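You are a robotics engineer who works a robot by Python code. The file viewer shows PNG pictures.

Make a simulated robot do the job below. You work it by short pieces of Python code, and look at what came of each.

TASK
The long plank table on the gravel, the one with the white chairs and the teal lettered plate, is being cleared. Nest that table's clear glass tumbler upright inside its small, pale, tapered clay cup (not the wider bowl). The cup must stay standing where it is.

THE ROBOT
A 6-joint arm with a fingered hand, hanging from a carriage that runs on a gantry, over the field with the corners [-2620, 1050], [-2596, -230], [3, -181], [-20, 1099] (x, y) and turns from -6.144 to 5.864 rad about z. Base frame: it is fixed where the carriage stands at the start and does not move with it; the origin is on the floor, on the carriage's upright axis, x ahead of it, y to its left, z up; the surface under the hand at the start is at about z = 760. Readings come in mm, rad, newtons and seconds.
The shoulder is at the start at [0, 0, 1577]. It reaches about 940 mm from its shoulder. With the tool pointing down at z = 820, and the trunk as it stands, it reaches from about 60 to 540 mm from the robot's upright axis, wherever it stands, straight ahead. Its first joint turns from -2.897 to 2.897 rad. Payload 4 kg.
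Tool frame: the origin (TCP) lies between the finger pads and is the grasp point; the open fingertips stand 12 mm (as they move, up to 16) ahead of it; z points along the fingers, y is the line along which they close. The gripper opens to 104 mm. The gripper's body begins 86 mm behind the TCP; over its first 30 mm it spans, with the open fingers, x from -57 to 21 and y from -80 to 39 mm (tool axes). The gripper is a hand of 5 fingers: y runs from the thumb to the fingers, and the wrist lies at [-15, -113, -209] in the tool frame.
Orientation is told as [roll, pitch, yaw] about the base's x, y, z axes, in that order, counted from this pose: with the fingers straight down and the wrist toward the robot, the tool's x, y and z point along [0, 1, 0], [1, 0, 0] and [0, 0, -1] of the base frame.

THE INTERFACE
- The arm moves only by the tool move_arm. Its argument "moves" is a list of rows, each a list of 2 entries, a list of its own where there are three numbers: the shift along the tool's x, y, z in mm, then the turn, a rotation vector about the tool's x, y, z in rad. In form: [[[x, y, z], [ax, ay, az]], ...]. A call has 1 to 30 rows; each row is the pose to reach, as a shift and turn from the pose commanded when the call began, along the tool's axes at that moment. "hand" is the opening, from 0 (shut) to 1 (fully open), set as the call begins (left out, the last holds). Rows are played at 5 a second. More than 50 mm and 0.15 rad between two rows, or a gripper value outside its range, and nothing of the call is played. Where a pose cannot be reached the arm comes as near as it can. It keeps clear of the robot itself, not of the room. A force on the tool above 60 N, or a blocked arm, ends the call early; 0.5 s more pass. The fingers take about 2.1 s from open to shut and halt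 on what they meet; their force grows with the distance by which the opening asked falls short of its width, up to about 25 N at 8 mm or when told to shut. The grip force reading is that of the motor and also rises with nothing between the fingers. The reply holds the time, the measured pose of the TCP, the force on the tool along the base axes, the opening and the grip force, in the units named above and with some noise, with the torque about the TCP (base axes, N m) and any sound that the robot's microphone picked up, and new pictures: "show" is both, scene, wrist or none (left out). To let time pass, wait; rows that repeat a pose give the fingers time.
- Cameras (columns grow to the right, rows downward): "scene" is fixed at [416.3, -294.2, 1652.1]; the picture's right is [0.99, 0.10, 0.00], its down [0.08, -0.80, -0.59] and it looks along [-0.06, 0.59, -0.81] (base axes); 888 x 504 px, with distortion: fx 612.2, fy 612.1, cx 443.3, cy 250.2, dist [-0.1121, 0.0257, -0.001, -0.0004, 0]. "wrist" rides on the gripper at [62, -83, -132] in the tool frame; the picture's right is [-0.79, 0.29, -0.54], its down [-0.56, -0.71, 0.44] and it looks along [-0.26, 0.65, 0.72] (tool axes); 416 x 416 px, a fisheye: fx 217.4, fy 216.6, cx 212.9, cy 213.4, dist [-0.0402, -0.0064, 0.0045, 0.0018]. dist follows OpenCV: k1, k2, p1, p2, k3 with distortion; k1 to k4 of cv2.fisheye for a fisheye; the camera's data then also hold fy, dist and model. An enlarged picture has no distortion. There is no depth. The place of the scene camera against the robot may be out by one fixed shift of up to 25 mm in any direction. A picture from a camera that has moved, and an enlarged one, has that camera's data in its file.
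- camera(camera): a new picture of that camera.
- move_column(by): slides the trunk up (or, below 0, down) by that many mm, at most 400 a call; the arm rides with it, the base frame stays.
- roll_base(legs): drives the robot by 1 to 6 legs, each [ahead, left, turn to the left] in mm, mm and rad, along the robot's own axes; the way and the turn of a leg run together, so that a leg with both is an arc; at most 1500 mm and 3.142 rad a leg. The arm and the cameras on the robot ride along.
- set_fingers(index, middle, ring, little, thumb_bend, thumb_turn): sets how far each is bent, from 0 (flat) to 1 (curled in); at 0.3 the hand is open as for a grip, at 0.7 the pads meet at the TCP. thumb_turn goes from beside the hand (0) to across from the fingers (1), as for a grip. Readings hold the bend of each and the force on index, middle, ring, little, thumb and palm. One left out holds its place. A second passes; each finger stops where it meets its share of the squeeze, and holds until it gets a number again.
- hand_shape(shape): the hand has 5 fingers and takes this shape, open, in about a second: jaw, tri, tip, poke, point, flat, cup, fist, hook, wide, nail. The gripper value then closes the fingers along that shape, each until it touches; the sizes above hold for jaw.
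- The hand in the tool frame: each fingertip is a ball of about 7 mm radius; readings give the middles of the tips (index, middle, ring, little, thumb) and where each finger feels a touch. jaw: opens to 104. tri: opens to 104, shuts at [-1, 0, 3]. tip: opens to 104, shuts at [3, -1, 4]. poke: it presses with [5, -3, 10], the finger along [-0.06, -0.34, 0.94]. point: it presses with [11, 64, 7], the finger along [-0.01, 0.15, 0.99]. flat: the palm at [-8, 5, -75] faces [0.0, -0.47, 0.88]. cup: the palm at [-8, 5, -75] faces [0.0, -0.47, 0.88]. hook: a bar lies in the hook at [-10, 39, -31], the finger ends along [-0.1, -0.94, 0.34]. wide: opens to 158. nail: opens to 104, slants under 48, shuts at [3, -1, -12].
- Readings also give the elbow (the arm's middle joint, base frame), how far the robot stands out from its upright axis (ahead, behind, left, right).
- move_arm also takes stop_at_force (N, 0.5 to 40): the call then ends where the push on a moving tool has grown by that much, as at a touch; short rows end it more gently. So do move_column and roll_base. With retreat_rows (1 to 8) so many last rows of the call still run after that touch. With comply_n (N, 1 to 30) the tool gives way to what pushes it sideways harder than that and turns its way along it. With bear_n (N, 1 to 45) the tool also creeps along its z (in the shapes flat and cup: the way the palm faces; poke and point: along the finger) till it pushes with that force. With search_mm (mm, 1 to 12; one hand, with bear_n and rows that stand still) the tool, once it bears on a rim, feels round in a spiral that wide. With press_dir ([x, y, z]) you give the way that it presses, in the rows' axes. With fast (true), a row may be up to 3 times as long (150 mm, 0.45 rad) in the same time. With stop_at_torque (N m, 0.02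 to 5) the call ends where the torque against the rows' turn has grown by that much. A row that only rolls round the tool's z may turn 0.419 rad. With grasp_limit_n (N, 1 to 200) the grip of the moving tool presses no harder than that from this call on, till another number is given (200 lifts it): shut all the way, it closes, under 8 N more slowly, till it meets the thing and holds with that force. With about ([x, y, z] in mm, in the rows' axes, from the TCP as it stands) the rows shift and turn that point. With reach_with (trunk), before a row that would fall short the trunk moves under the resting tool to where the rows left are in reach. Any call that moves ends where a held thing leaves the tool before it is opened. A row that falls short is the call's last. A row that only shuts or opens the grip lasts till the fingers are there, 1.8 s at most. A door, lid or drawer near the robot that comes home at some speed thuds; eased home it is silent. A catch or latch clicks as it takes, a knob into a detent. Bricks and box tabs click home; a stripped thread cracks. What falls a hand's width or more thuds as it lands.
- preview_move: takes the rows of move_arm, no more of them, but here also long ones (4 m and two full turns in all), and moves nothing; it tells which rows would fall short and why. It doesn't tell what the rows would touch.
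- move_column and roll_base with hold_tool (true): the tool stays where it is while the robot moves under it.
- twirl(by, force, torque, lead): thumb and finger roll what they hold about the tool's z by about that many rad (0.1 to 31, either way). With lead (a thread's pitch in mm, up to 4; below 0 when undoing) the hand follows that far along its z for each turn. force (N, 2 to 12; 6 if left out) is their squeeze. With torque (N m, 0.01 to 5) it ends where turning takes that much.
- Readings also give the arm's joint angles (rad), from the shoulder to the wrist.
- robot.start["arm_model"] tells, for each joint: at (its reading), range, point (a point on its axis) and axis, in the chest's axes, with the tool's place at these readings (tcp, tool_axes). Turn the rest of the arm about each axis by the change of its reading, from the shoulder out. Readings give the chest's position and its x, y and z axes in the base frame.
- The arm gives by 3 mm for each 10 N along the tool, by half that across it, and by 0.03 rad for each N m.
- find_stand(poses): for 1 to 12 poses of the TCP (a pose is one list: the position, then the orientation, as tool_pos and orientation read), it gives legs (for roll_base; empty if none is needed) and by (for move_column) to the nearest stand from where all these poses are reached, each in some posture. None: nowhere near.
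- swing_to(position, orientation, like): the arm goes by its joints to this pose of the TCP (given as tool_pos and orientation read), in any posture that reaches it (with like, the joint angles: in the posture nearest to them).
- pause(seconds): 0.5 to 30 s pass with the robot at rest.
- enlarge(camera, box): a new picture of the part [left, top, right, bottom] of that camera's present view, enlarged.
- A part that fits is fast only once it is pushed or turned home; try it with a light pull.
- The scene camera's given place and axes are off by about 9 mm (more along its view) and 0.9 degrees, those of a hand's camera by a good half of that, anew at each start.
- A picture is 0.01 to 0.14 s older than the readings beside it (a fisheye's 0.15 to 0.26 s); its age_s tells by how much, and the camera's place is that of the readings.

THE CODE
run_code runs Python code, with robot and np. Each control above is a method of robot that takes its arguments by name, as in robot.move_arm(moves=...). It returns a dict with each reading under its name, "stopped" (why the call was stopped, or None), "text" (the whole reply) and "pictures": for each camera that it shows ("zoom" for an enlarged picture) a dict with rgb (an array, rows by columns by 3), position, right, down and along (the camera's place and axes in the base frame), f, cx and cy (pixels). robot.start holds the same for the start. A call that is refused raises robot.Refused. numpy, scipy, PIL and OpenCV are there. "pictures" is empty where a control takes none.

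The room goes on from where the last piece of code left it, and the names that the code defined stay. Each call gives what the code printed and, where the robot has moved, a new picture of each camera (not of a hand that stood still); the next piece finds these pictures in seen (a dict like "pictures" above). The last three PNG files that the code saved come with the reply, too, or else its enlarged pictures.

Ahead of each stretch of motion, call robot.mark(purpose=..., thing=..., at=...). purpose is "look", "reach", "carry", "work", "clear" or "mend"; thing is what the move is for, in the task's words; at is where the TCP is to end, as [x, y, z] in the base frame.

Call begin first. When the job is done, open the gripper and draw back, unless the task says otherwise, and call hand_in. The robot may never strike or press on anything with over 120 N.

Request:
begin()

```text
The code runs in /workdir/runs/start0.
time_s: 0.0
tool_pos: [317.1, 360.1, 1017.8]
orientation: [0.001, 0.0, 0.0]
contact_force: [0.0, -0.1, 0.4]
moment: [0.0, -0.03, 0.02]
grip_width: 103.5
finger_force: 0.0
shape: jaw
bend: [0.3, 0.3, 0.3, 0.3, 0.3, 0.98]
finger forces: [0.0, 0.1, 0.0, 0.1, 0.0, 0.1]
fingertips: [[11.2, 58.0, 2.7], [-10.6, 59.4, 3.4], [-31.0, 58.5, 0.5], [-55.2, 55.4, -18.0], [0.6, -59.2, 2.9]]
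joint angles: [-1.23, 0.264, 0.0, 1.461, 1.436, -0.962, -0.255]
elbow: [44.4, 126.4, 1223.8]
trunk travel left (down, up): [-528.0, 70.0]
robot x, y, heading: [1.0, -0.2, -0.0]
stands out: [394.0, 94.0, 439.0, 94.0]
chest position: [0.3, -0.7, 1577.4]
chest axes: [[1.0, 0.0, 0.0], [0.0, 1.0, 0.0], [0.0, 0.0, 1.0]]
at 0 s; pictures: scene, wrist
```

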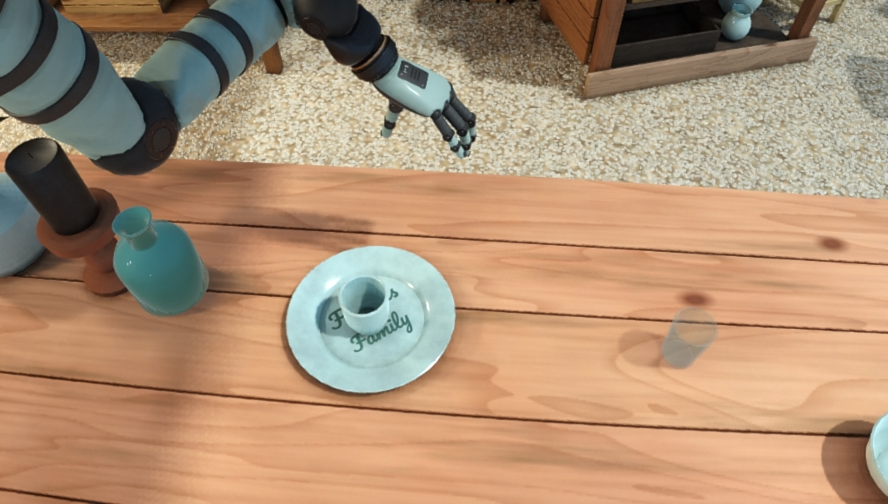

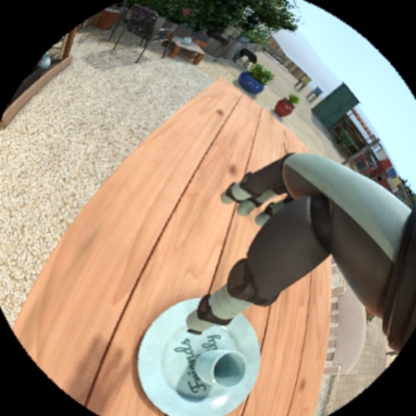

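```python
import pprint
for k,v in robot.start.items():
    if k=='pictures':
        for c,p in v.items():
            print(c,{a:(b if a!='rgb' else b.shape) for a,b in p.items()})
    else: print(k,v)
from PIL import Image
z1=robot.enlarge(camera='scene',box=[300,250,430,370])
z2=robot.enlarge(camera='scene',box=[620,280,750,400])
for z in (z1,z2):
    p=z['pictures']['zoom']; print({a:(b if a!='rgb' else b.shape) for a,b in p.items()})
```

```text
stopped None
text time_s: 0.0
tool_pos: [317.1, 360.1, 1017.8]
orientation: [0.001, 0.0, 0.0]
contact_force: [0.0, -0.1, 0.4]
moment: [0.0, -0.03, 0.02]
grip_width: 103.5
finger_force: 0.0
shape: jaw
bend: [0.3, 0.3, 0.3, 0.3, 0.3, 0.98]
finger forces: [0.0, 0.1, 0.0, 0.1, 0.0, 0.1]
fingertips: [[11.2, 58.0, 2.7], [-10.6, 59.4, 3.4], [-31.0, 58.5, 0.5], [-55.2, 55.4, -18.0], [0.6, -59.2, 2.9]]
joint angles: [-1.23, 0.264, 0.0, 1.461, 1.436, -0.962, -0.255]
elbow: [44.4, 126.4, 1223.8]
trunk travel left (down, up): [-528.0, 70.0]
robot x, y, heading: [1.0, -0.2, -0.0]
stands out: [394.0, 94.0, 439.0, 94.0]
chest position: [0.3, -0.7, 1577.4]
chest axes: [[1.0, 0.0, 0.0], [0.0, 1.0, 0.0], [0.0, 0.0, 1.0]]
time_s 0.0
tool_pos [317.1, 360.1, 1017.8]
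orientation [0.001, 0.0, 0.0]
contact_force [0.0, -0.1, 0.4]
moment [0.0, -0.03, 0.02]
grip_width 103.5
finger_force 0.0
shape jaw
bend [0.3, 0.3, 0.3, 0.3, 0.3, 0.98]
finger forces [0.0, 0.1, 0.0, 0.1, 0.0, 0.1]
fingertips [[11.2, 58.0, 2.7], [-10.6, 59.4, 3.4], [-31.0, 58.5, 0.5], [-55.2, 55.4, -18.0], [0.6, -59.2, 2.9]]
joint angles [-1.23, 0.264, 0.0, 1.461, 1.436, -0.962, -0.255]
elbow [44.4, 126.4, 1223.8]
trunk travel left (down, up) [-528.0, 70.0]
robot x, y, heading [1.0, -0.2, -0.0]
stands out [394.0, 94.0, 439.0, 94.0]
chest position [0.3, -0.7, 1577.4]
chest axes [[1.0, 0.0, 0.0], [0.0, 1.0, 0.0], [0.0, 0.0, 1.0]]
scene {'position': array([ 416.3, -294.2, 1652.1]), 'right': array([0.9947, 0.1029, 0.    ]), 'down': array([ 0.083 , -0.8019, -0.5917]), 'along': array([-0.0609,  0.5886, -0.8061]), 'f': 612.2, 'cx': 443.3, 'cy': 250.2, 'fy': 612.1, 'dist': array([-0.1121,  0.0257, -0.001 , -0.0004,  0.    ]), 'model': 'radial', 'age_s': 0.064, 'rgb': (504, 888, 3)}
wrist {'position': array([ 234.8,  421. , 1150. ]), 'right': array([ 0.2892, -0.7881,  0.5433]), 'down': array([-0.7058, -0.559 , -0.4351]), 'along': array([ 0.6467, -0.2577, -0.718 ]), 'f': 217.4, 'cx': 212.9, 'cy': 213.4, 'fy': 216.6, 'dist': array([-0.0402, -0.0064,  0.0045,  0.0018]), 'model': 'fisheye', 'age_s': 0.231, 'rgb': (416, 416, 3)}
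arm_model {'at': [-1.23046, 0.2632, 0.0, 1.46102, 1.43676, -0.96133, -0.25429], 'range': [[-2.86234, 2.86234], [-1.15192, 2.16421], [0.0, 0.0], [0.03491, 2.56563], [-1.46608, 1.46608], [-2.00713, 2.00713], [-3.00197, 3.00197]], 'point': [[0.0, 0.0, 102.8], [0.0, 0.0, 0.0], [9.8, 27.7, -108.9], [44.7, 126.3, -353.2], [127.8, 360.9, -352.7], [204.3, 344.7, -351.1], [246.4, 344.7, -407.0]], 'axis': [[0.0, 0.0, -1.0], [0.9426, -0.3338, 0.0], [0.0, 0.0, 0.0], [0.9426, -0.3338, 0.0], [0.051, 0.144, -0.9883], [-0.2009, -0.9678, -0.1514], [0.6019, 0.0, -0.7986]], 'slides': [False, False, False, False, False, False, False], 'tcp': [317.7, 359.7, -560.3], 'tool_axes': [[0.0, 1.0, 0.0], [1.0, 0.0, 0.0001], [0.0001, 0.0, -1.0]]}
{'position': array([ 416.3, -294.2, 1652.1]), 'right': array([0.9947, 0.1029, 0.    ]), 'down': array([ 0.083 , -0.8019, -0.5917]), 'along': array([-0.0609,  0.5886, -0.8061]), 'f': 2546.6, 'cx': 772.8, 'cy': 0.6, 'age_s': 0.064, 'rgb': (505, 888, 3)}
{'position': array([ 416.3, -294.2, 1652.1]), 'right': array([0.9947, 0.1029, 0.    ]), 'down': array([ 0.083 , -0.8019, -0.5917]), 'along': array([-0.0609,  0.5886, -0.8061]), 'f': 2464.8, 'cx': -556.0, 'cy': -121.6, 'age_s': 0.064, 'rgb': (505, 888, 3)}
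at 0 s; pictures: 002_zoom.png, 003_zoom.png
```

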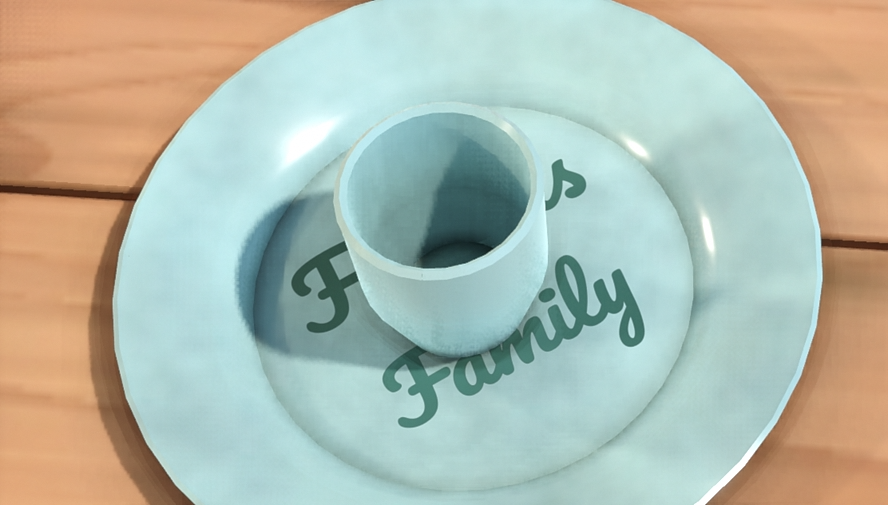

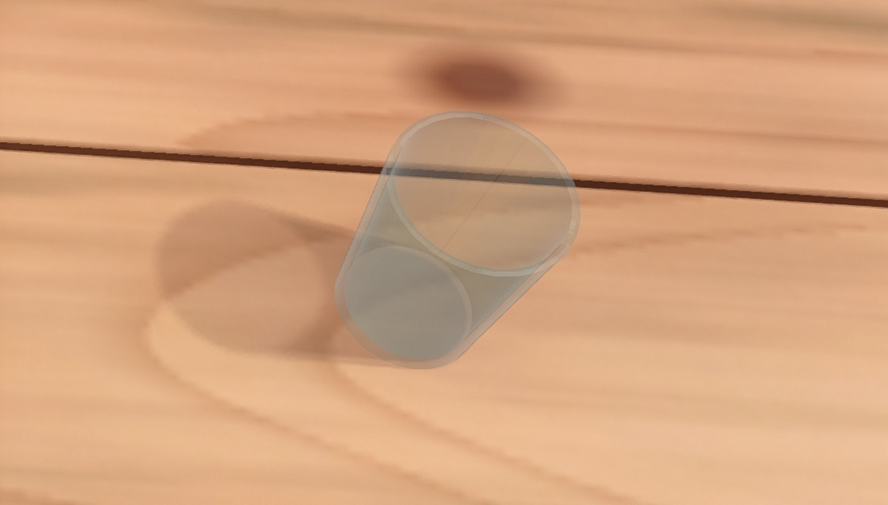

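```python
Z={}
Z['cup']=z1['pictures']['zoom']; Z['gl']=z2['pictures']['zoom']
a=robot.enlarge(camera='scene',box=[740,380,888,504])
b=robot.enlarge(camera='scene',box=[0,120,240,340])
c=robot.enlarge(camera='wrist',box=[110,250,290,416])
Z['wcup']=c['pictures']['zoom']
print({a:(b if a!='rgb' else b.shape) for a,b in Z['wcup'].items()})
```

```text
{'position': array([ 234.8,  421. , 1150. ]), 'right': array([ 0.2892, -0.7881,  0.5433]), 'down': array([-0.7058, -0.559 , -0.4351]), 'along': array([ 0.6467, -0.2577, -0.718 ]), 'f': 263.6, 'cx': 243.8, 'cy': -45.2, 'age_s': 0.231, 'rgb': (416, 416, 3)}
at 0 s; pictures: 004_zoom.png, 005_zoom.png, 006_zoom.png
```

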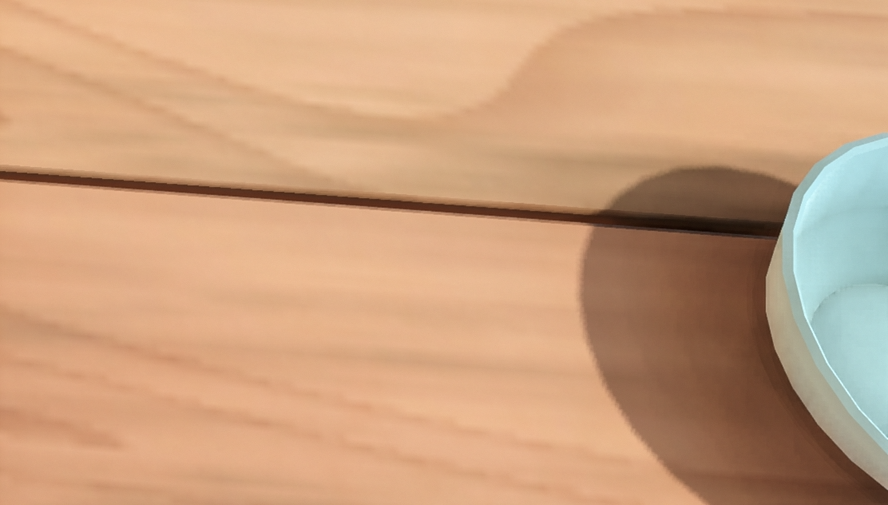

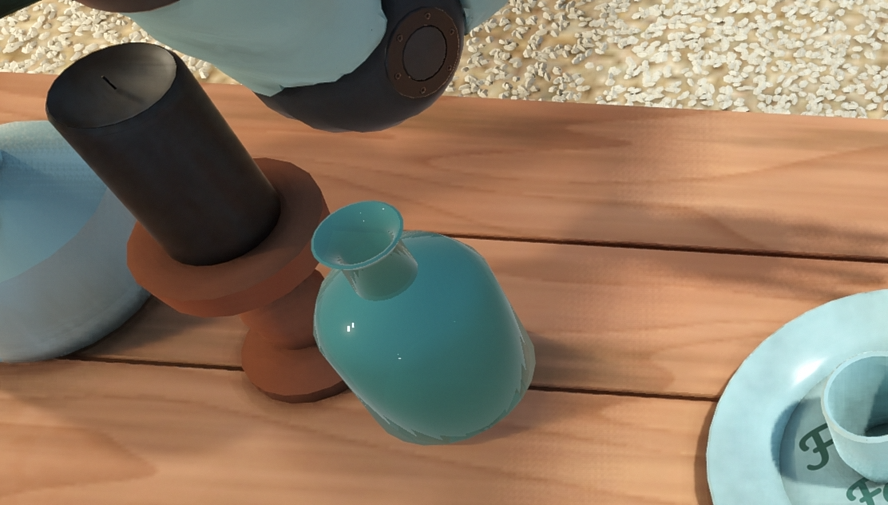

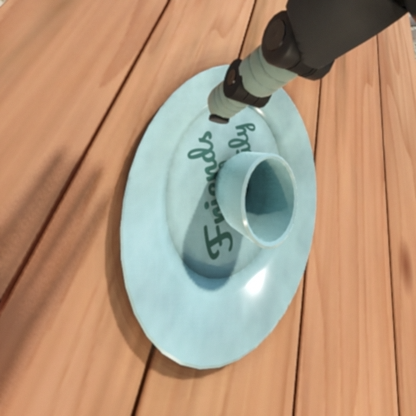

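```python
import cv2
from scipy.optimize import least_squares
def ray(p,u,v):
    if 'model' in p and p.get('dist') is not None:
        K=np.array([[p['f'],0,p['cx']],[0,p['fy'],p['cy']],[0,0,1.]])
        pt=np.array([[[u,v]]],float)
        if p['model']=='fisheye': n=cv2.fisheye.undistortPoints(pt,K,np.array(p['dist']))[0,0]
        else: n=cv2.undistortPoints(pt,K,np.array(p['dist']))[0,0]
    else: n=[(u-p['cx'])/p['f'],(v-p['cy'])/p['f']]
    d=p['along']+n[0]*p['right']+n[1]*p['down']
    return d/np.linalg.norm(d)
def onz(p,u,v,z):
    d=ray(p,u,v); return p['position']+d*(z-p['position'][2])/d[2]
def proj(p,P):
    P=np.atleast_2d(P)-p['position']
    c=np.stack([P@p['right'],P@p['down'],P@p['along']],1)
    if 'model' in p and p.get('dist') is not None:
        K=np.array([[p['f'],0,p['cx']],[0,p['fy'],p['cy']],[0,0,1.]])
        if p['model']=='fisheye':
            r=np.hypot(c[:,0],c[:,1]); th=np.arctan2(r,c[:,2]); k=p['dist']
            td=th*(1+k[0]*th**2+k[1]*th**4+k[2]*th**6+k[3]*th**8)
            return np.stack([p['f']*td*c[:,0]/r+p['cx'],p['fy']*td*c[:,1]/r+p['cy']],1)
        return cv2.projectPoints(c,np.zeros(3),np.zeros(3),K,np.array(p['dist']))[0][:,0]
    return np.stack([p['f']*c[:,0]/c[:,2]+p['cx'],p['f']*c[:,1]/c[:,2]+p['cy']],1)
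Z['cup2']=robot.enlarge(camera='scene',box=[325,265,405,345])['pictures']['zoom']
Z['gl2']=robot.enlarge(camera='scene',box=[648,298,728,378])['pictures']['zoom']
Z['wcup2']=robot.enlarge(camera='wrist',box=[180,335,260,405])['pictures']['zoom']
for k in ['cup2','gl2','wcup2']:
    print(k,{a:(b if a!='rgb' else b.shape) for a,b in Z[k].items()})
```

```text
cup2 {'position': array([ 416.3, -294.2, 1652.1]), 'right': array([0.9947, 0.1029, 0.    ]), 'down': array([ 0.083 , -0.8019, -0.5917]), 'along': array([-0.0609,  0.5886, -0.8061]), 'f': 3826.8, 'cx': 936.1, 'cy': -92.5, 'age_s': 0.064, 'rgb': (505, 888, 3)}
gl2 {'position': array([ 416.3, -294.2, 1652.1]), 'right': array([0.9947, 0.1029, 0.    ]), 'down': array([ 0.083 , -0.8019, -0.5917]), 'along': array([-0.0609,  0.5886, -0.8061]), 'f': 3706.4, 'cx': -1073.0, 'cy': -294.1, 'age_s': 0.064, 'rgb': (505, 888, 3)}
wcup2 {'position': array([ 234.8,  421. , 1150. ]), 'right': array([ 0.2892, -0.7881,  0.5433]), 'down': array([-0.7058, -0.559 , -0.4351]), 'along': array([ 0.6467, -0.2577, -0.718 ]), 'f': 590.0, 'cx': 177.4, 'cy': -377.9, 'age_s': 0.231, 'rgb': (416, 416, 3)}
at 0 s; pictures: 007_zoom.png, 008_zoom.png, 009_zoom.png
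```

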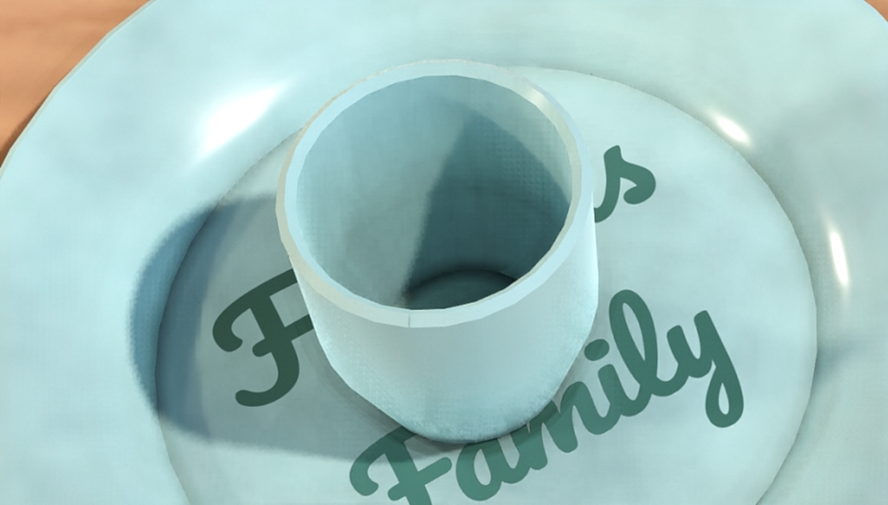

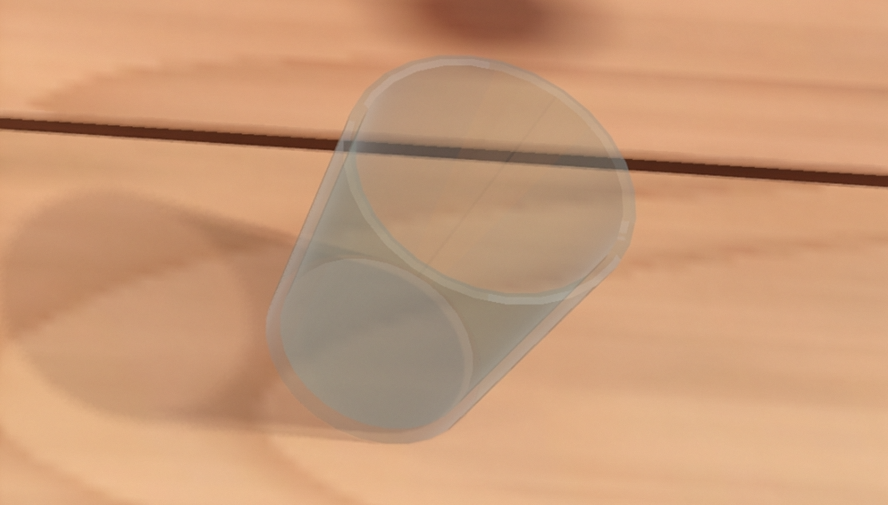

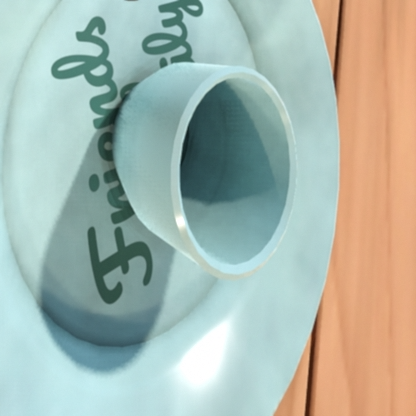

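```python
def fitcirc(p,pts,z):
    P=np.array([onz(p,u,v,z)[:2] for u,v in pts])
    r=least_squares(lambda x:np.hypot(*(P-x[:2]).T)-x[2],[*P.mean(0),30])
    return r.x.round(1), np.std(r.fun).round(2)
cup_out=[(277,205),(285,165),(305,125),(345,90),(400,66),(450,59),(500,68),(550,97),(582,140),(594,185),(585,230),(555,275),(510,305),(460,323),(410,327),(360,317),(315,290),(285,250)]
cup_in=[(297,200),(305,160),(330,120),(380,87),(440,75),(490,80),(540,110),(568,155),(573,195),(560,240),(520,280),(470,303),(410,310),(360,298),(320,268),(302,235)]
wcup_out=[(240,68),(265,80),(285,110),(296,160),(294,205),(280,245),(255,270),(230,278),(205,268),(182,240),(171,195),(174,150),(190,100),(212,76)]
for z in [810,820,830,840,850,860]:
    print(z,fitcirc(Z['cup2'],cup_out,z),fitcirc(Z['cup2'],cup_in,z),fitcirc(Z['wcup2'],wcup_out,z))
gl_top=[(345,140),(360,100),(395,68),(450,56),(510,66),(570,98),(615,148),(635,205),(625,255),(585,290),(530,303),(470,294),(410,262),(365,212)]
gl_bot=[(266,325),(275,365),(305,405),(350,434),(400,443),(440,434)]
gl_inb=[(282,325),(295,280),(345,259),(400,268),(445,302),(468,355),(455,405),(400,428),(340,412),(298,372)]
print(fitcirc(Z['gl2'],gl_bot,760))
for z in [760,765,770]: print(z,fitcirc(Z['gl2'],gl_inb,z))
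for z in [820,830,840,850,860]: print(z,fitcirc(Z['gl2'],gl_top,z))
S0=robot.start['pictures']['scene']; W0=robot.start['pictures']['wrist']
for nm,uv in dict(vase=(170,285),candle=(108,275),bowl=(888,470),edge1=(200,160),edge2=(880,198)).items(): print(nm,onz(S0,*uv,760))
```

```text
810 (array([233. , 216.8,  40.8]), np.float64(0.3)) (array([232.9, 217.1,  35.9]), np.float64(0.29)) (array([243. , 148.4,  42.5]), np.float64(0.51))
820 (array([235.2, 210.8,  40.3]), np.float64(0.3)) (array([235.1, 211. ,  35.5]), np.float64(0.29)) (array([242.8, 156.4,  41.3]), np.float64(0.5))
830 (array([237.3, 204.7,  39.8]), np.float64(0.29)) (array([237.3, 204.9,  35.1]), np.float64(0.29)) (array([242.6, 164.4,  40. ]), np.float64(0.48))
840 (array([239.5, 198.6,  39.3]), np.float64(0.29)) (array([239.4, 198.8,  34.7]), np.float64(0.28)) (array([242.3, 172.4,  38.8]), np.float64(0.47))
850 (array([241.7, 192.6,  38.9]), np.float64(0.29)) (array([241.6, 192.8,  34.2]), np.float64(0.28)) (array([242.1, 180.4,  37.5]), np.float64(0.45))
860 (array([243.9, 186.5,  38.4]), np.float64(0.28)) (array([243.8, 186.7,  33.8]), np.float64(0.28)) (array([241.8, 188.5,  36.3]), np.float64(0.44))
(array([751.8, 187.3,  27.8]), np.float64(0.07))
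760 (array([752.4, 188.7,  24.5]), np.float64(0.36))
765 (array([750.5, 186. ,  24.4]), np.float64(0.35))
770 (array([748.7, 183.3,  24.3]), np.float64(0.35))
820 (array([764.6, 206.3,  35.7]), np.float64(0.27))
830 (array([760.4, 200.2,  35.3]), np.float64(0.27))
840 (array([756.2, 194.2,  34.8]), np.float64(0.26))
850 (array([752. , 188.2,  34.4]), np.float64(0.26))
860 (array([747.8, 182.2,  34. ]), np.float64(0.26))
vase [-125.10728719  230.90752547  760.        ]
candle [-249.97671946  238.69917467  760.        ]
bowl [1062.6062995    14.39611958  760.        ]
edge1 [-176.22518151  535.67350955  760.        ]
edge2 [1226.92604307  580.72110184  760.        ]
at 0 s; pictures: none, as the robot has not moved
```

```python
from scipy.spatial.transform import Rotation as Rot
from PIL import ImageDraw
R0=np.array([[0,1,0],[1,0,0],[0,0,-1.]]).T
def Rof(o): return Rot.from_euler('xyz',o).as_matrix()@R0
def tips(r): return np.array(r['tool_pos'])+np.array(r['fingertips'])@Rof(r['orientation']).T
Z['hand']=robot.enlarge(camera='scene',box=[370,80,490,170])['pictures']['zoom']
def draw(p,sets,name,scale=1):
    im=Image.fromarray(p['rgb'].astype(np.uint8))
    if scale!=1: im=im.resize((im.width*scale,im.height*scale),Image.LANCZOS)
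    d=ImageDraw.Draw(im)
    for P,col,r in sets:
        for u,v in (proj(p,P)+0.5)*scale-0.5: d.ellipse([u-r,v-r,u+r,v+r],outline=col)
    im.save(name)
T0=tips(robot.start)
print(T0, proj(Z['hand'],T0))
draw(Z['hand'],[(T0,'red',20)],'a.png')
draw(W0,[(T0,'red',10)],'b.png',2)
for yaw in (0.245,):
  for pitch in (0,-0.15,-0.3):
    print(pitch,robot.find_stand(poses=[[752,188,840,0,pitch,yaw],[752,188,920,0,pitch,yaw]]))
```

```text
[[ 375.1         371.3026944  1015.11120135]
 [ 376.5         349.5034053  1014.3894017 ]
 [ 375.6         329.1005155  1017.26900026]
 [ 372.5         304.8820276  1035.74479101]
 [ 257.9         360.7028997  1014.90060145]] [[620.19939884 351.70351774]
 [618.40082253 411.47106513]
 [608.55194502 458.67245571]
 [589.53770529 474.67539828]
 [182.8430274  348.3053892 ]]
0 {'stopped': None, 'text': 'legs: [[-1.4, 75.0, 0.0]]\nby: -500.0', 'legs': [[-1.4, 75.0, 0.0]], 'by': -500.0, 'pictures': {}}
-0.15 {'stopped': None, 'text': 'legs: [[-1.4, 75.0, 0.0]]\nby: -500.0', 'legs': [[-1.4, 75.0, 0.0]], 'by': -500.0, 'pictures': {}}
-0.3 {'stopped': None, 'text': 'legs: [[-1.4, 75.0, 0.0]]\nby: -500.0', 'legs': [[-1.4, 75.0, 0.0]], 'by': -500.0, 'pictures': {}}
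at 0 s; pictures: scene, wrist, a.png, b.png
```

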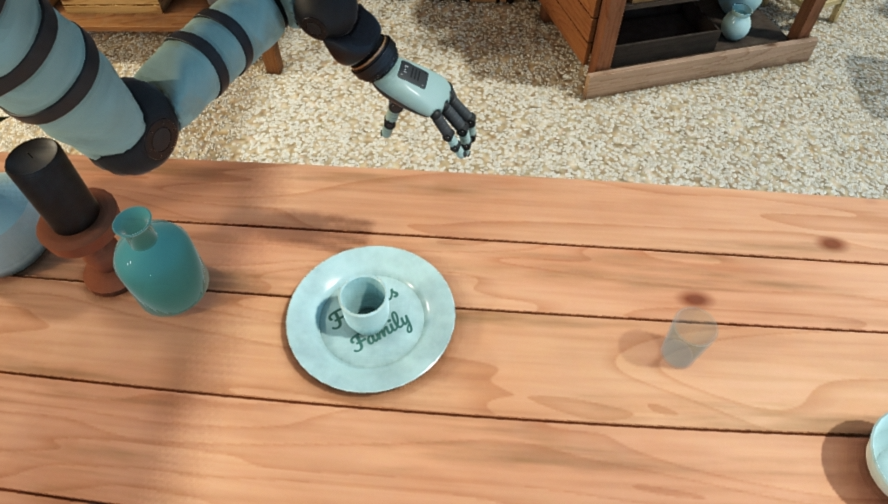

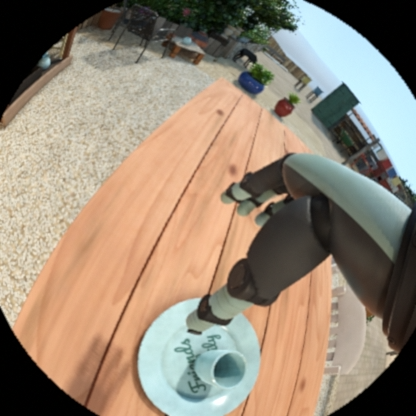

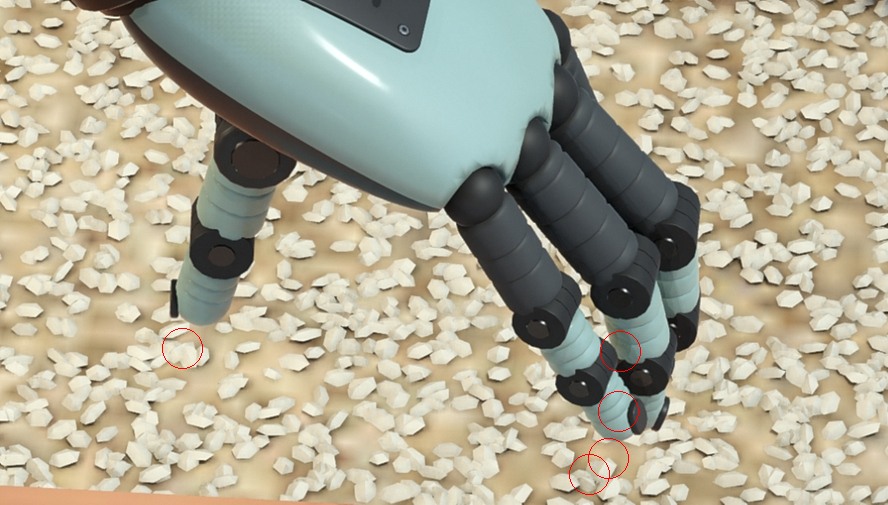

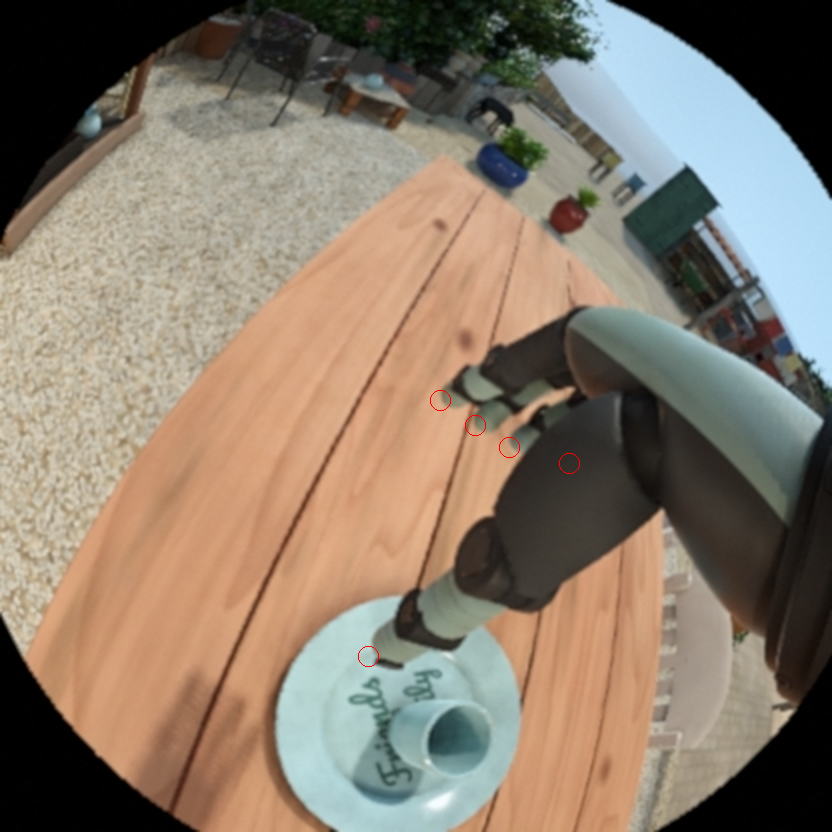

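```python
AM=robot.start['arm_model']
q_at=np.array(AM['at']); QP=np.array(AM['point']); QA=np.array(AM['axis']); QR=np.array(AM['range'])
def fk(q,chest=(0,0,1577.4)):
    R=np.eye(3); t=np.zeros(3); pts=[]
    for i in range(7):
        pts.append(R@QP[i]+t)
        if np.linalg.norm(QA[i])<.5: continue
        Ri=Rot.from_rotvec(QA[i]/np.linalg.norm(QA[i])*(q[i]-q_at[i])).as_matrix()
        t=t+R@(QP[i]-Ri@QP[i]); R=R@Ri
    return R@np.array(AM['tcp'])+t+chest, R@np.array(AM['tool_axes']).T, np.array(pts)+chest
idx=[0,1,3,4,5,6]
def ik(pos,R,chest,q0):
    def f(x):
        q=np.zeros(7); q[idx]=x; p,Rr,_=fk(q,np.array(chest))
        return np.r_[p-pos,300*Rot.from_matrix(Rr@R.T).as_rotvec()]
    x0=np.clip(np.array(q0)[idx],QR[idx,0]+1e-4,QR[idx,1]-1e-4)
    r=least_squares(f,x0,bounds=(QR[idx,0],QR[idx,1]))
    q=np.zeros(7); q[idx]=r.x
    return q,np.linalg.norm(r.fun)
np.set_printoptions(precision=2,suppress=True,linewidth=160)
q0=np.array(robot.start['joint angles'])
print(fk(q0)[0])
for cy in (0,170):
 for cz in (1400,1350,1300,1250,1200,1150):
  for yaw in (np.arctan2(172-cy,745),):
    q,e=ik([745,172,835],Rof([0,0,yaw]),[0,cy,cz],[-0.2,0.8,0,0.8,0,-0.5,0])
    print(cy,cz,round(yaw,2),q,round(e,1),fk(q,np.array([0,cy,cz]))[2][3])
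print()
for cz in (1577,1500,1400,1350,1300,1250,1200):
  for yaw in (0,0.3,0.63):
   for z in (860,960):
    q,e=ik([240,175,z],Rof([0,0,yaw]),[0,0,cz],[-0.6,-0.2,0,1.8,0,-0.5,0])
    print(cz,round(yaw,2),z,q,round(e,1),fk(q,np.array([0,0,cz]))[2][3])
```

```text
[ 317.89  360.12 1017.39]
0 1400 0.23 [-0.2   0.96  0.    0.21 -0.01 -0.49 -0.01] 35.1 [ 322.48   67.03 1215.03]
0 1350 0.23 [-0.2   1.03  0.    0.21 -0.01 -0.58 -0.01] 14.0 [ 334.11   68.8  1187.71]
0 1300 0.23 [-0.2   0.99  0.    0.44 -0.02 -0.79 -0.01] 0.0 [ 328.73   67.13 1126.42]
0 1250 0.23 [-0.2   0.94  0.    0.71 -0.03 -1.    0.  ] 0.0 [ 318.77   64.79 1057.95]
0 1200 0.23 [-0.2   0.95  0.    0.84 -0.04 -1.14  0.01] 0.0 [ 320.31   64.67 1010.48]
0 1150 0.23 [-0.2   0.98  0.    0.93 -0.06 -1.26  0.03] 0.0 [326.75  65.18 971.99]
170 1400 0.0 [ 0.02  0.95  0.    0.21 -0.01 -0.5  -0.01] 19.3 [ 327.83  163.02 1212.43]
170 1350 0.0 [ 0.02  0.95  0.    0.37 -0.02 -0.68 -0.01] 0.0 [ 326.79  162.36 1160.66]
170 1300 0.0 [ 0.02  0.85  0.    0.72 -0.03 -0.93  0.  ] 0.0 [ 307.34  162.55 1080.49]
170 1250 0.0 [ 0.03  0.84  0.    0.89 -0.04 -1.09  0.01] 0.0 [ 305.72  162.24 1028.25]
170 1200 0.0 [ 0.03  0.87  0.    1.   -0.05 -1.22  0.03] 0.0 [310.72 161.47 985.33]
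170 1150 0.0 [ 0.03  0.91  0.    1.07 -0.09 -1.34  0.06] 0.0 [319.69 159.78 949.02]

1577 0 860 [-1.2  -0.29  0.    1.51  0.86 -0.74  0.45] 0.0 [ -25.92  -66.02 1205.96]
1577 0 960 [-1.28 -0.31  0.    1.88  1.27 -0.92  0.01] 0.0 [ -22.93  -75.58 1207.59]
1577 0.3 860 [-0.94 -0.37  0.    1.59  0.46 -0.62  0.25] 0.0 [ -59.74  -81.48 1213.01]
1577 0.3 960 [-1.02 -0.44  0.    1.96  0.68 -0.89  0.05] 0.0 [ -65.51 -106.54 1220.55]
1577 0.63 860 [-0.51 -0.39  0.    1.61 -0.08 -0.58 -0.05] 0.0 [ -93.78  -52.85 1214.91]
1577 0.63 960 [-0.5  -0.47  0.    1.98 -0.12 -0.87 -0.01] 0.0 [-120.5   -65.19 1224.97]
1500 0 860 [-1.26 -0.32  0.    1.8   1.15 -0.89  0.14] 0.0 [ -25.22  -78.24 1131.3 ]
1500 0 960 [-1.22 -0.3   0.    2.12  1.47 -0.98 -0.33] 22.7 [ -26.33  -72.42 1130.19]
1500 0.3 860 [-0.99 -0.43  0.    1.88  0.61 -0.83  0.11] 0.0 [ -67.01 -102.95 1142.77]
1500 0.3 960 [-1.15 -0.38  0.    2.2   1.18 -1.06 -0.39] 0.0 [ -42.81  -95.65 1137.07]
1500 0.63 860 [-0.5  -0.46  0.    1.91 -0.11 -0.8  -0.02] 0.0 [-116.29  -63.8  1146.3 ]
1500 0.63 960 [-0.45 -0.48  0.    2.23 -0.24 -1.1   0.07] 0.0 [-126.51  -60.46 1149.23]
1400 0 860 [-1.22 -0.3   0.    2.12  1.47 -0.98 -0.33] 22.7 [ -26.33  -72.42 1030.19]
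1400 0 960 [-1.1  -0.35  0.    2.4   1.47 -1.05 -0.54] 73.9 [ -42.39  -84.22 1034.2 ]
1400 0.3 860 [-1.15 -0.38  0.    2.2   1.18 -1.06 -0.39] 0.0 [ -42.81  -95.65 1037.07]
1400 0.3 960 [-0.36 -0.29  0.    2.52 -1.16 -1.61  1.2 ] 0.0 [ -65.79  -24.48 1028.82]
1400 0.63 860 [-0.45 -0.48  0.    2.23 -0.24 -1.1   0.07] 0.0 [-126.51  -60.46 1049.23]
1400 0.63 960 [-0.7  -0.4   0.    2.5   0.36 -1.45 -0.3 ] 0.0 [ -85.5   -71.9  1039.14]
1350 0 860 [-1.16 -0.33  0.    2.27  1.47 -1.02 -0.45] 48.1 [-34.59 -78.82 982.18]
1350 0 960 [-0.59 -0.17  0.    2.57 -0.92 -2.01  1.37] 7.9 [-20.97 -14.11 973.09]
1350 0.3 860 [-1.14 -0.32  0.    2.34  1.47 -1.11 -0.74] 14.3 [-34.23 -75.27 981.4 ]
1350 0.3 960 [-0.5  -0.23  0.    2.57 -0.7  -1.76  0.85] 18.4 [-43.26 -23.51 975.47]
1350 0.63 860 [-0.21 -0.4   0.    2.37 -0.88 -1.25  0.52] 0.0 [-110.66  -24.14  989.62]
1350 0.63 960 [-0.61 -0.29  0.    2.57  0.17 -1.64 -0.18] 16.8 [-58.92 -41.53 979.19]
1300 0 860 [-1.1  -0.35  0.    2.4   1.47 -1.05 -0.54] 73.9 [-42.39 -84.22 934.2 ]
1300 0 960 [-0.57 -0.1   0.    2.57 -0.77 -2.01  1.19] 45.8 [  0.55   0.38 922.24]
1300 0.3 860 [-0.36 -0.29  0.    2.52 -1.16 -1.61  1.2 ] 0.0 [-65.79 -24.48 928.82]
1300 0.3 960 [-0.6  -0.06  0.    2.57 -0.49 -1.99  0.7 ] 45.5 [ 13.54   9.28 922.6 ]
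1300 0.63 860 [-0.7  -0.4   0.    2.5   0.36 -1.45 -0.3 ] 0.0 [-85.5  -71.9  939.14]
1300 0.63 960 [-0.58 -0.09  0.    2.57  0.13 -1.89 -0.16] 45.9 [  2.4    1.61 922.25]
1250 0 860 [-0.59 -0.17  0.    2.57 -0.92 -2.01  1.37] 7.9 [-20.97 -14.11 873.09]
1250 0 960 [-0.55 -0.03  0.    2.57 -0.64 -2.01  1.03] 82.9 [ 23.63  14.38 873.26]
1250 0.3 860 [-0.5  -0.23  0.    2.57 -0.7  -1.76  0.85] 18.4 [-43.26 -23.51 875.47]
1250 0.3 960 [-0.58  0.02  0.    2.57 -0.36 -2.01  0.55] 73.6 [ 36.78  24.05 874.81]
1250 0.63 860 [-0.61 -0.29  0.    2.57  0.17 -1.64 -0.18] 16.8 [-58.92 -41.53 879.19]
1250 0.63 960 [-0.58  0.04  0.    2.57  0.1  -2.01 -0.14] 69.7 [ 43.02  28.04 875.75]
1200 0 860 [-0.57 -0.1   0.    2.57 -0.77 -2.01  1.19] 45.8 [  0.55   0.38 822.24]
1200 0 960 [-0.53  0.05  0.    2.57 -0.53 -2.01  0.9 ] 118.9 [ 48.23  28.01 826.38]
1200 0.3 860 [-0.6  -0.06  0.    2.57 -0.49 -1.99  0.7 ] 45.5 [ 13.54   9.28 822.6 ]
1200 0.3 960 [-0.56  0.09  0.    2.57 -0.28 -2.01  0.45] 106.5 [ 59.04  37.17 828.74]
1200 0.63 860 [-0.58 -0.09  0.    2.57  0.13 -1.89 -0.16] 45.9 [  2.4    1.61 822.25]
1200 0.63 960 [-0.58  0.1   0.    2.57  0.09 -2.01 -0.12] 101.0 [ 62.92  41.46 829.84]
at 0 s; pictures: none, as the robot has not moved
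```

```python
from scipy.spatial.transform import Slerp
def ease(n):
    s=np.arange(1,n+1)/n
    return 0.5*s+0.5*(0.5-0.5*np.cos(np.pi*s))
def rows_to(p0,R0_,poses):
    return [[(R0_.T@(np.array(p)-p0)).round(2).tolist(),Rot.from_matrix(R0_.T@R).as_rotvec().round(4).tolist()] for p,R in poses]
def line(p0,Ra,p1,Rb,n,e=True):
    sl=Slerp([0,1],Rot.from_matrix([Ra,Rb]))
    ss=ease(n) if e else np.arange(1,n+1)/n
    return [(np.array(p0)+(np.array(p1)-np.array(p0))*s,sl(min(s,1)).as_matrix()) for s in ss]
def show(r):
    for k in ['stopped','time_s','tool_pos','orientation','contact_force','moment','grip_width','finger_force','finger forces','fingertips','joint angles','elbow','chest position']:
        print(k,r.get(k))
    for l in r['text'].splitlines():
        if any(w in l for w in ('touch','sound','short','hear')): print('>>',l)
P0=np.array(robot.start['tool_pos']); Rs=Rof(robot.start['orientation'])
PRE=np.array([746,172,910.]); YAW=0.23
for s in (0.4,0.5,0.55,0.6):
    pm=P0+(PRE-P0)*s; Rm=Rof([0,0,YAW])
    print(s,pm,[ (ik(pm,Rm,[0,0,cz],[-0.5,0.4,0,1.2,0.3,-0.7,0])[0]) for cz in (1577,1287)],ik(pm,Rm,[0,0,1577],[-0.5,0.4,0,1.2,0.3,-0.7,0])[1])
pm=P0+(PRE-P0)*0.5
print(robot.preview_move(moves=rows_to(P0,Rs,line(P0,Rs,pm,Rof([0,0,YAW]),7)))['text'])
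```

```text
0.4 [488.66 284.86 974.68] [array([-0.64,  0.26,  0.  ,  1.3 ,  0.4 , -0.92,  0.01]), array([-0.47,  0.51,  0.  ,  1.9 , -0.61, -1.83,  0.79])] 1.4354560020168949e-12
0.5 [531.55 266.05 963.9 ] [array([-0.53,  0.35,  0.  ,  1.14,  0.27, -0.85,  0.04]), array([-0.39,  0.56,  0.  ,  1.78, -0.66, -1.73,  0.78])] 2.731472111790873e-13
0.55 [553.   256.64 958.51] [array([-0.49,  0.4 ,  0.  ,  1.05,  0.22, -0.8 ,  0.05]), array([-0.35,  0.59,  0.  ,  1.7 , -0.73, -1.68,  0.82])] 1.4468421504201185e-11
0.6 [574.44 247.24 953.12] [array([-0.44,  0.46,  0.  ,  0.94,  0.18, -0.75,  0.05]), array([-0.3 ,  0.64,  0.  ,  1.61, -0.91, -1.62,  0.96])] 1.4518645176252095e-13
every row is in reach
fingertips at the last pose, as now bent (base frame): [[586.0, 290.0, 960.0], [592.0, 269.0, 959.0], [597.0, 249.0, 963.0], [598.0, 225.0, 981.0], [475.0, 252.0, 961.0]]
at 0 s; pictures: scene, wrist
```

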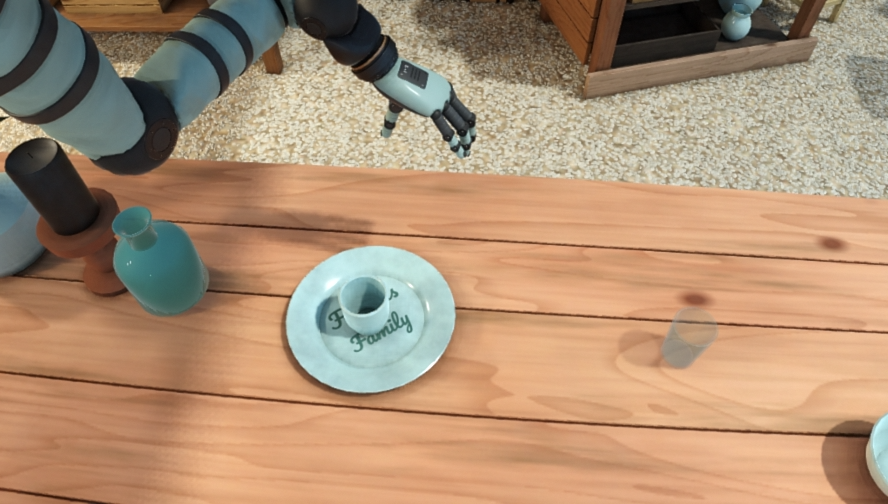

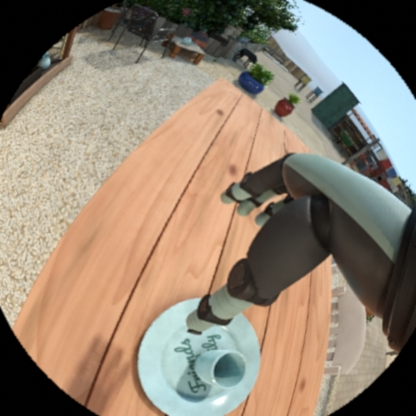

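```python
for s,dz in ((0.68,0),(0.72,0),(0.76,10),(0.8,30)):
  for yw in (0.23,0.3,0.36):
    pm=P0+(PRE-P0)*s+[0,0,dz]; Rm=Rof([0,0,yw]); q=[-0.4,0.6,0,0.6,0,-0.6,0]; out=[]
    for cz in (1577,1480,1380,1297):
        q,e=ik(pm,Rm,[0,0,cz],q); out.append((q[idx].round(2).tolist(),round(e,1)))
    print(s,pm,yw,out[0],out[-1])
```

```text
0.68 [608.75 232.19 944.5 ] 0.23 ([-0.38, 0.58, 0.69, 0.11, -0.63, 0.05], np.float64(0.0)) ([-0.5, 0.72, 1.41, 1.14, -1.39, -0.92], np.float64(0.0))
0.68 [608.75 232.19 944.5 ] 0.3 ([-0.36, 0.58, 0.69, 0.04, -0.63, 0.02], np.float64(0.0)) ([-0.47, 0.68, 1.45, 0.93, -1.45, -0.79], np.float64(0.0))
0.68 [608.75 232.19 944.5 ] 0.36 ([-0.33, 0.59, 0.69, -0.02, -0.63, -0.01], np.float64(0.0)) ([-0.39, 0.62, 1.52, 0.36, -1.5, -0.34], np.float64(2.2))
0.72 [625.91 224.67 940.18] 0.23 ([-0.35, 0.68, 0.49, 0.09, -0.53, 0.06], np.float64(0.0)) ([-0.45, 0.7, 1.39, 0.86, -1.4, -0.68], np.float64(0.0))
0.72 [625.91 224.67 940.18] 0.3 ([-0.33, 0.68, 0.49, 0.02, -0.53, 0.01], np.float64(0.0)) ([-0.39, 0.65, 1.45, 0.44, -1.45, -0.36], np.float64(0.0))
0.72 [625.91 224.67 940.18] 0.36 ([-0.31, 0.69, 0.47, -0.03, -0.52, -0.02], np.float64(0.0)) ([-0.24, 0.67, 1.43, -0.57, -1.43, 0.47], np.float64(0.0))
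0.76 [643.06 217.14 945.87] 0.23 ([-0.33, 0.83, 0.21, 0.06, -0.4, 0.05], np.float64(0.7)) ([-0.41, 0.72, 1.36, 0.68, -1.4, -0.53], np.float64(0.0))
0.76 [643.06 217.14 945.87] 0.3 ([-0.3, 0.83, 0.21, 0.0, -0.4, 0.0], np.float64(1.0)) ([-0.31, 0.68, 1.41, 0.06, -1.44, -0.05], np.float64(0.0))
0.76 [643.06 217.14 945.87] 0.36 ([-0.29, 0.83, 0.21, -0.05, -0.4, -0.04], np.float64(1.9)) ([-0.22, 0.71, 1.37, -0.57, -1.41, 0.45], np.float64(0.0))
0.8 [660.22 209.62 961.56] 0.23 ([-0.3, 0.86, 0.21, 0.05, -0.43, 0.04], np.float64(2.7)) ([-0.37, 0.76, 1.32, 0.58, -1.42, -0.46], np.float64(0.0))
0.8 [660.22 209.62 961.56] 0.3 ([-0.28, 0.86, 0.21, -0.01, -0.42, -0.01], np.float64(3.2)) ([-0.26, 0.74, 1.35, -0.21, -1.44, 0.17], np.float64(0.0))
0.8 [660.22 209.62 961.56] 0.36 ([-0.26, 0.86, 0.21, -0.06, -0.42, -0.05], np.float64(4.3)) ([-0.19, 0.78, 1.3, -0.64, -1.4, 0.5], np.float64(0.0))
at 0 s; pictures: none, as the robot has not moved
```

```python
DZ=280
def sim(path,chest,q):
    for p,R in path:
        q,e=ik(p,R,chest,q); print(p.round(0),q[idx],round(e,1),fk(q,np.array(chest))[2][3].round(0))
    return q
A=PRE+[0,0,DZ]
path=line(P0,Rs,A,Rof([0,0,YAW]),14)
q=sim(path,[0,0,1577.4],q0)
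print(robot.preview_move(moves=rows_to(P0,Rs,path))['text'])
q=sim(line(PRE,Rof([0,0,YAW]),[752,172,828],Rof([0,0,YAW]),4),[0,0,1577.4-DZ],q)
```

```text
[ 335.  352. 1025.] [-1.18  0.26  1.49  1.42 -0.98 -0.3 ] 0.0 [  51.  124. 1224.]
[ 358.  342. 1034.] [-1.11  0.27  1.51  1.38 -1.   -0.35] 0.0 [  60.  122. 1225.]
[ 386.  330. 1046.] [-1.03  0.28  1.53  1.33 -1.02 -0.4 ] 0.0 [  72.  121. 1227.]
[ 419.  316. 1059.] [-0.94  0.3   1.54  1.26 -1.06 -0.45] 0.0 [  87.  120. 1230.]
[ 454.  300. 1073.] [-0.84  0.34  1.54  1.18 -1.1  -0.48] 0.0 [ 106.  119. 1235.]
[ 492.  283. 1088.] [-0.74  0.38  1.52  1.07 -1.14 -0.49] 0.0 [ 128.  118. 1242.]
[ 532.  266. 1104.] [-0.65  0.43  1.48  0.93 -1.18 -0.46] 0.0 [ 152.  115. 1251.]
[ 571.  249. 1120.] [-0.55  0.49  1.42  0.76 -1.21 -0.39] 0.0 [ 178.  109. 1263.]
[ 609.  232. 1135.] [-0.46  0.55  1.35  0.57 -1.23 -0.3 ] 0.0 [ 205.  102. 1277.]
[ 644.  217. 1149.] [-0.38  0.62  1.26  0.37 -1.23 -0.19] 0.0 [ 232.   92. 1294.]
[ 677.  202. 1162.] [-0.31  0.7   1.16  0.2  -1.21 -0.1 ] 0.0 [ 259.   83. 1315.]
[ 705.  190. 1173.] [-0.26  0.79  1.03  0.08 -1.18 -0.03] 0.0 [ 283.   75. 1339.]
[ 728.  180. 1183.] [-0.22  0.87  0.91  0.   -1.13 -0.  ] 0.0 [ 303.   69. 1363.]
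[ 746.  172. 1190.] [-0.2   0.94  0.78 -0.04 -1.08  0.01] 0.0 [ 320.   64. 1387.]
every row is in reach
fingertips at the last pose, as now bent (base frame): [[801.0, 196.0, 1187.0], [806.0, 176.0, 1186.0], [811.0, 155.0, 1190.0], [813.0, 131.0, 1208.0], [689.0, 158.0, 1188.0]]
[747. 172. 894.] [-0.2   0.95  0.72 -0.04 -1.02  0.01] 0.0 [ 321.   65. 1109.]
[749. 172. 869.] [-0.2   0.97  0.6  -0.03 -0.93 -0.  ] 0.0 [ 325.   65. 1116.]
[751. 172. 844.] [-0.2   1.03  0.41 -0.03 -0.79 -0.01] 0.0 [ 334.   67. 1135.]
[752. 172. 828.] [-0.2   1.09  0.21 -0.02 -0.66 -0.01] 3.3 [ 344.   69. 1158.]
at 0 s; pictures: scene, wrist
```

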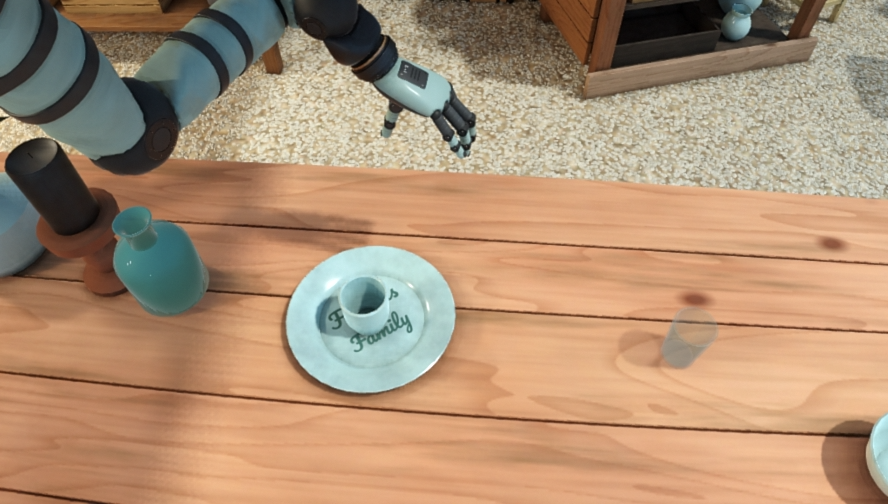

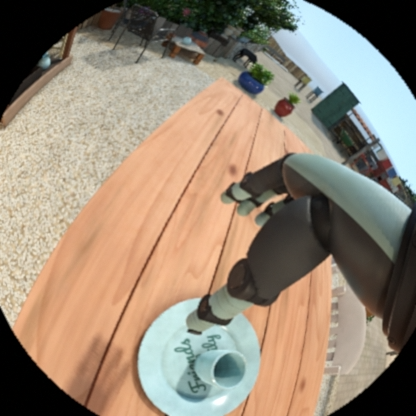

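```python
DZ=305
A=PRE+[0,0,DZ]
robot.mark(purpose='reach',thing='clear glass tumbler',at=[746,172,840])
r=robot.hand_shape(shape='tri'); print(r['fingertips'],r['bend'])
path=line(P0,Rs,A,Rof([0,0,YAW]),14)
rA=robot.move_arm(moves=rows_to(P0,Rs,path),hand=1.0,show='both'); show(rA)
PA=rA['pictures']
ZA=robot.enlarge(camera='wrist',box=[120,190,240,310])['pictures']['zoom']
if rA['stopped'] is None:
    rB=robot.move_column(by=-DZ); show(rB)
```

```text
[[11.2, 58.0, 2.7], [-10.6, 59.4, 3.4], [-26.6, -6.5, -50.2], [-42.1, -10.9, -55.1], [0.6, -59.2, 2.9]] [0.3, 0.3, 0.92, 0.92, 0.3, 0.98]
stopped None
time_s 4.2
tool_pos [743.7, 170.4, 1216.4]
orientation [-0.004, 0.007, 0.227]
contact_force [-0.8, 0.1, 0.0]
moment [0.01, -0.01, -0.03]
grip_width 103.8
finger_force 0.0
finger forces [0.1, 0.0, 0.1, 0.0, 0.0, 0.0]
fingertips [[11.2, 58.0, 2.7], [-10.6, 59.4, 3.4], [-26.3, -6.5, -55.4], [-42.0, -10.2, -62.0], [-0.5, -60.2, 1.9]]
joint angles [-0.199, 0.949, 0.0, 0.846, -0.031, -1.155, 0.007]
elbow [321.4, 65.4, 1388.4]
chest position [0.1, -0.7, 1577.3]
stopped None
time_s 8.3
tool_pos [744.6, 169.2, 909.9]
orientation [-0.003, 0.004, 0.234]
contact_force [-0.1, -0.1, -0.1]
moment [0.01, 0.0, 0.02]
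grip_width 103.8
finger_force 0.0
finger forces [0.0, 0.1, 0.1, 0.1, 0.0, 0.0]
fingertips [[11.2, 58.0, 2.7], [-10.6, 59.4, 3.4], [-26.3, -6.5, -55.4], [-42.0, -10.2, -62.0], [-0.5, -60.2, 1.9]]
joint angles [-0.195, 0.949, 0.0, 0.845, -0.049, -1.15, 0.014]
elbow [319.0, 63.5, 1087.0]
chest position [-0.2, -0.4, 1273.8]
at 8 s; pictures: scene, wrist, 021_zoom.png
```

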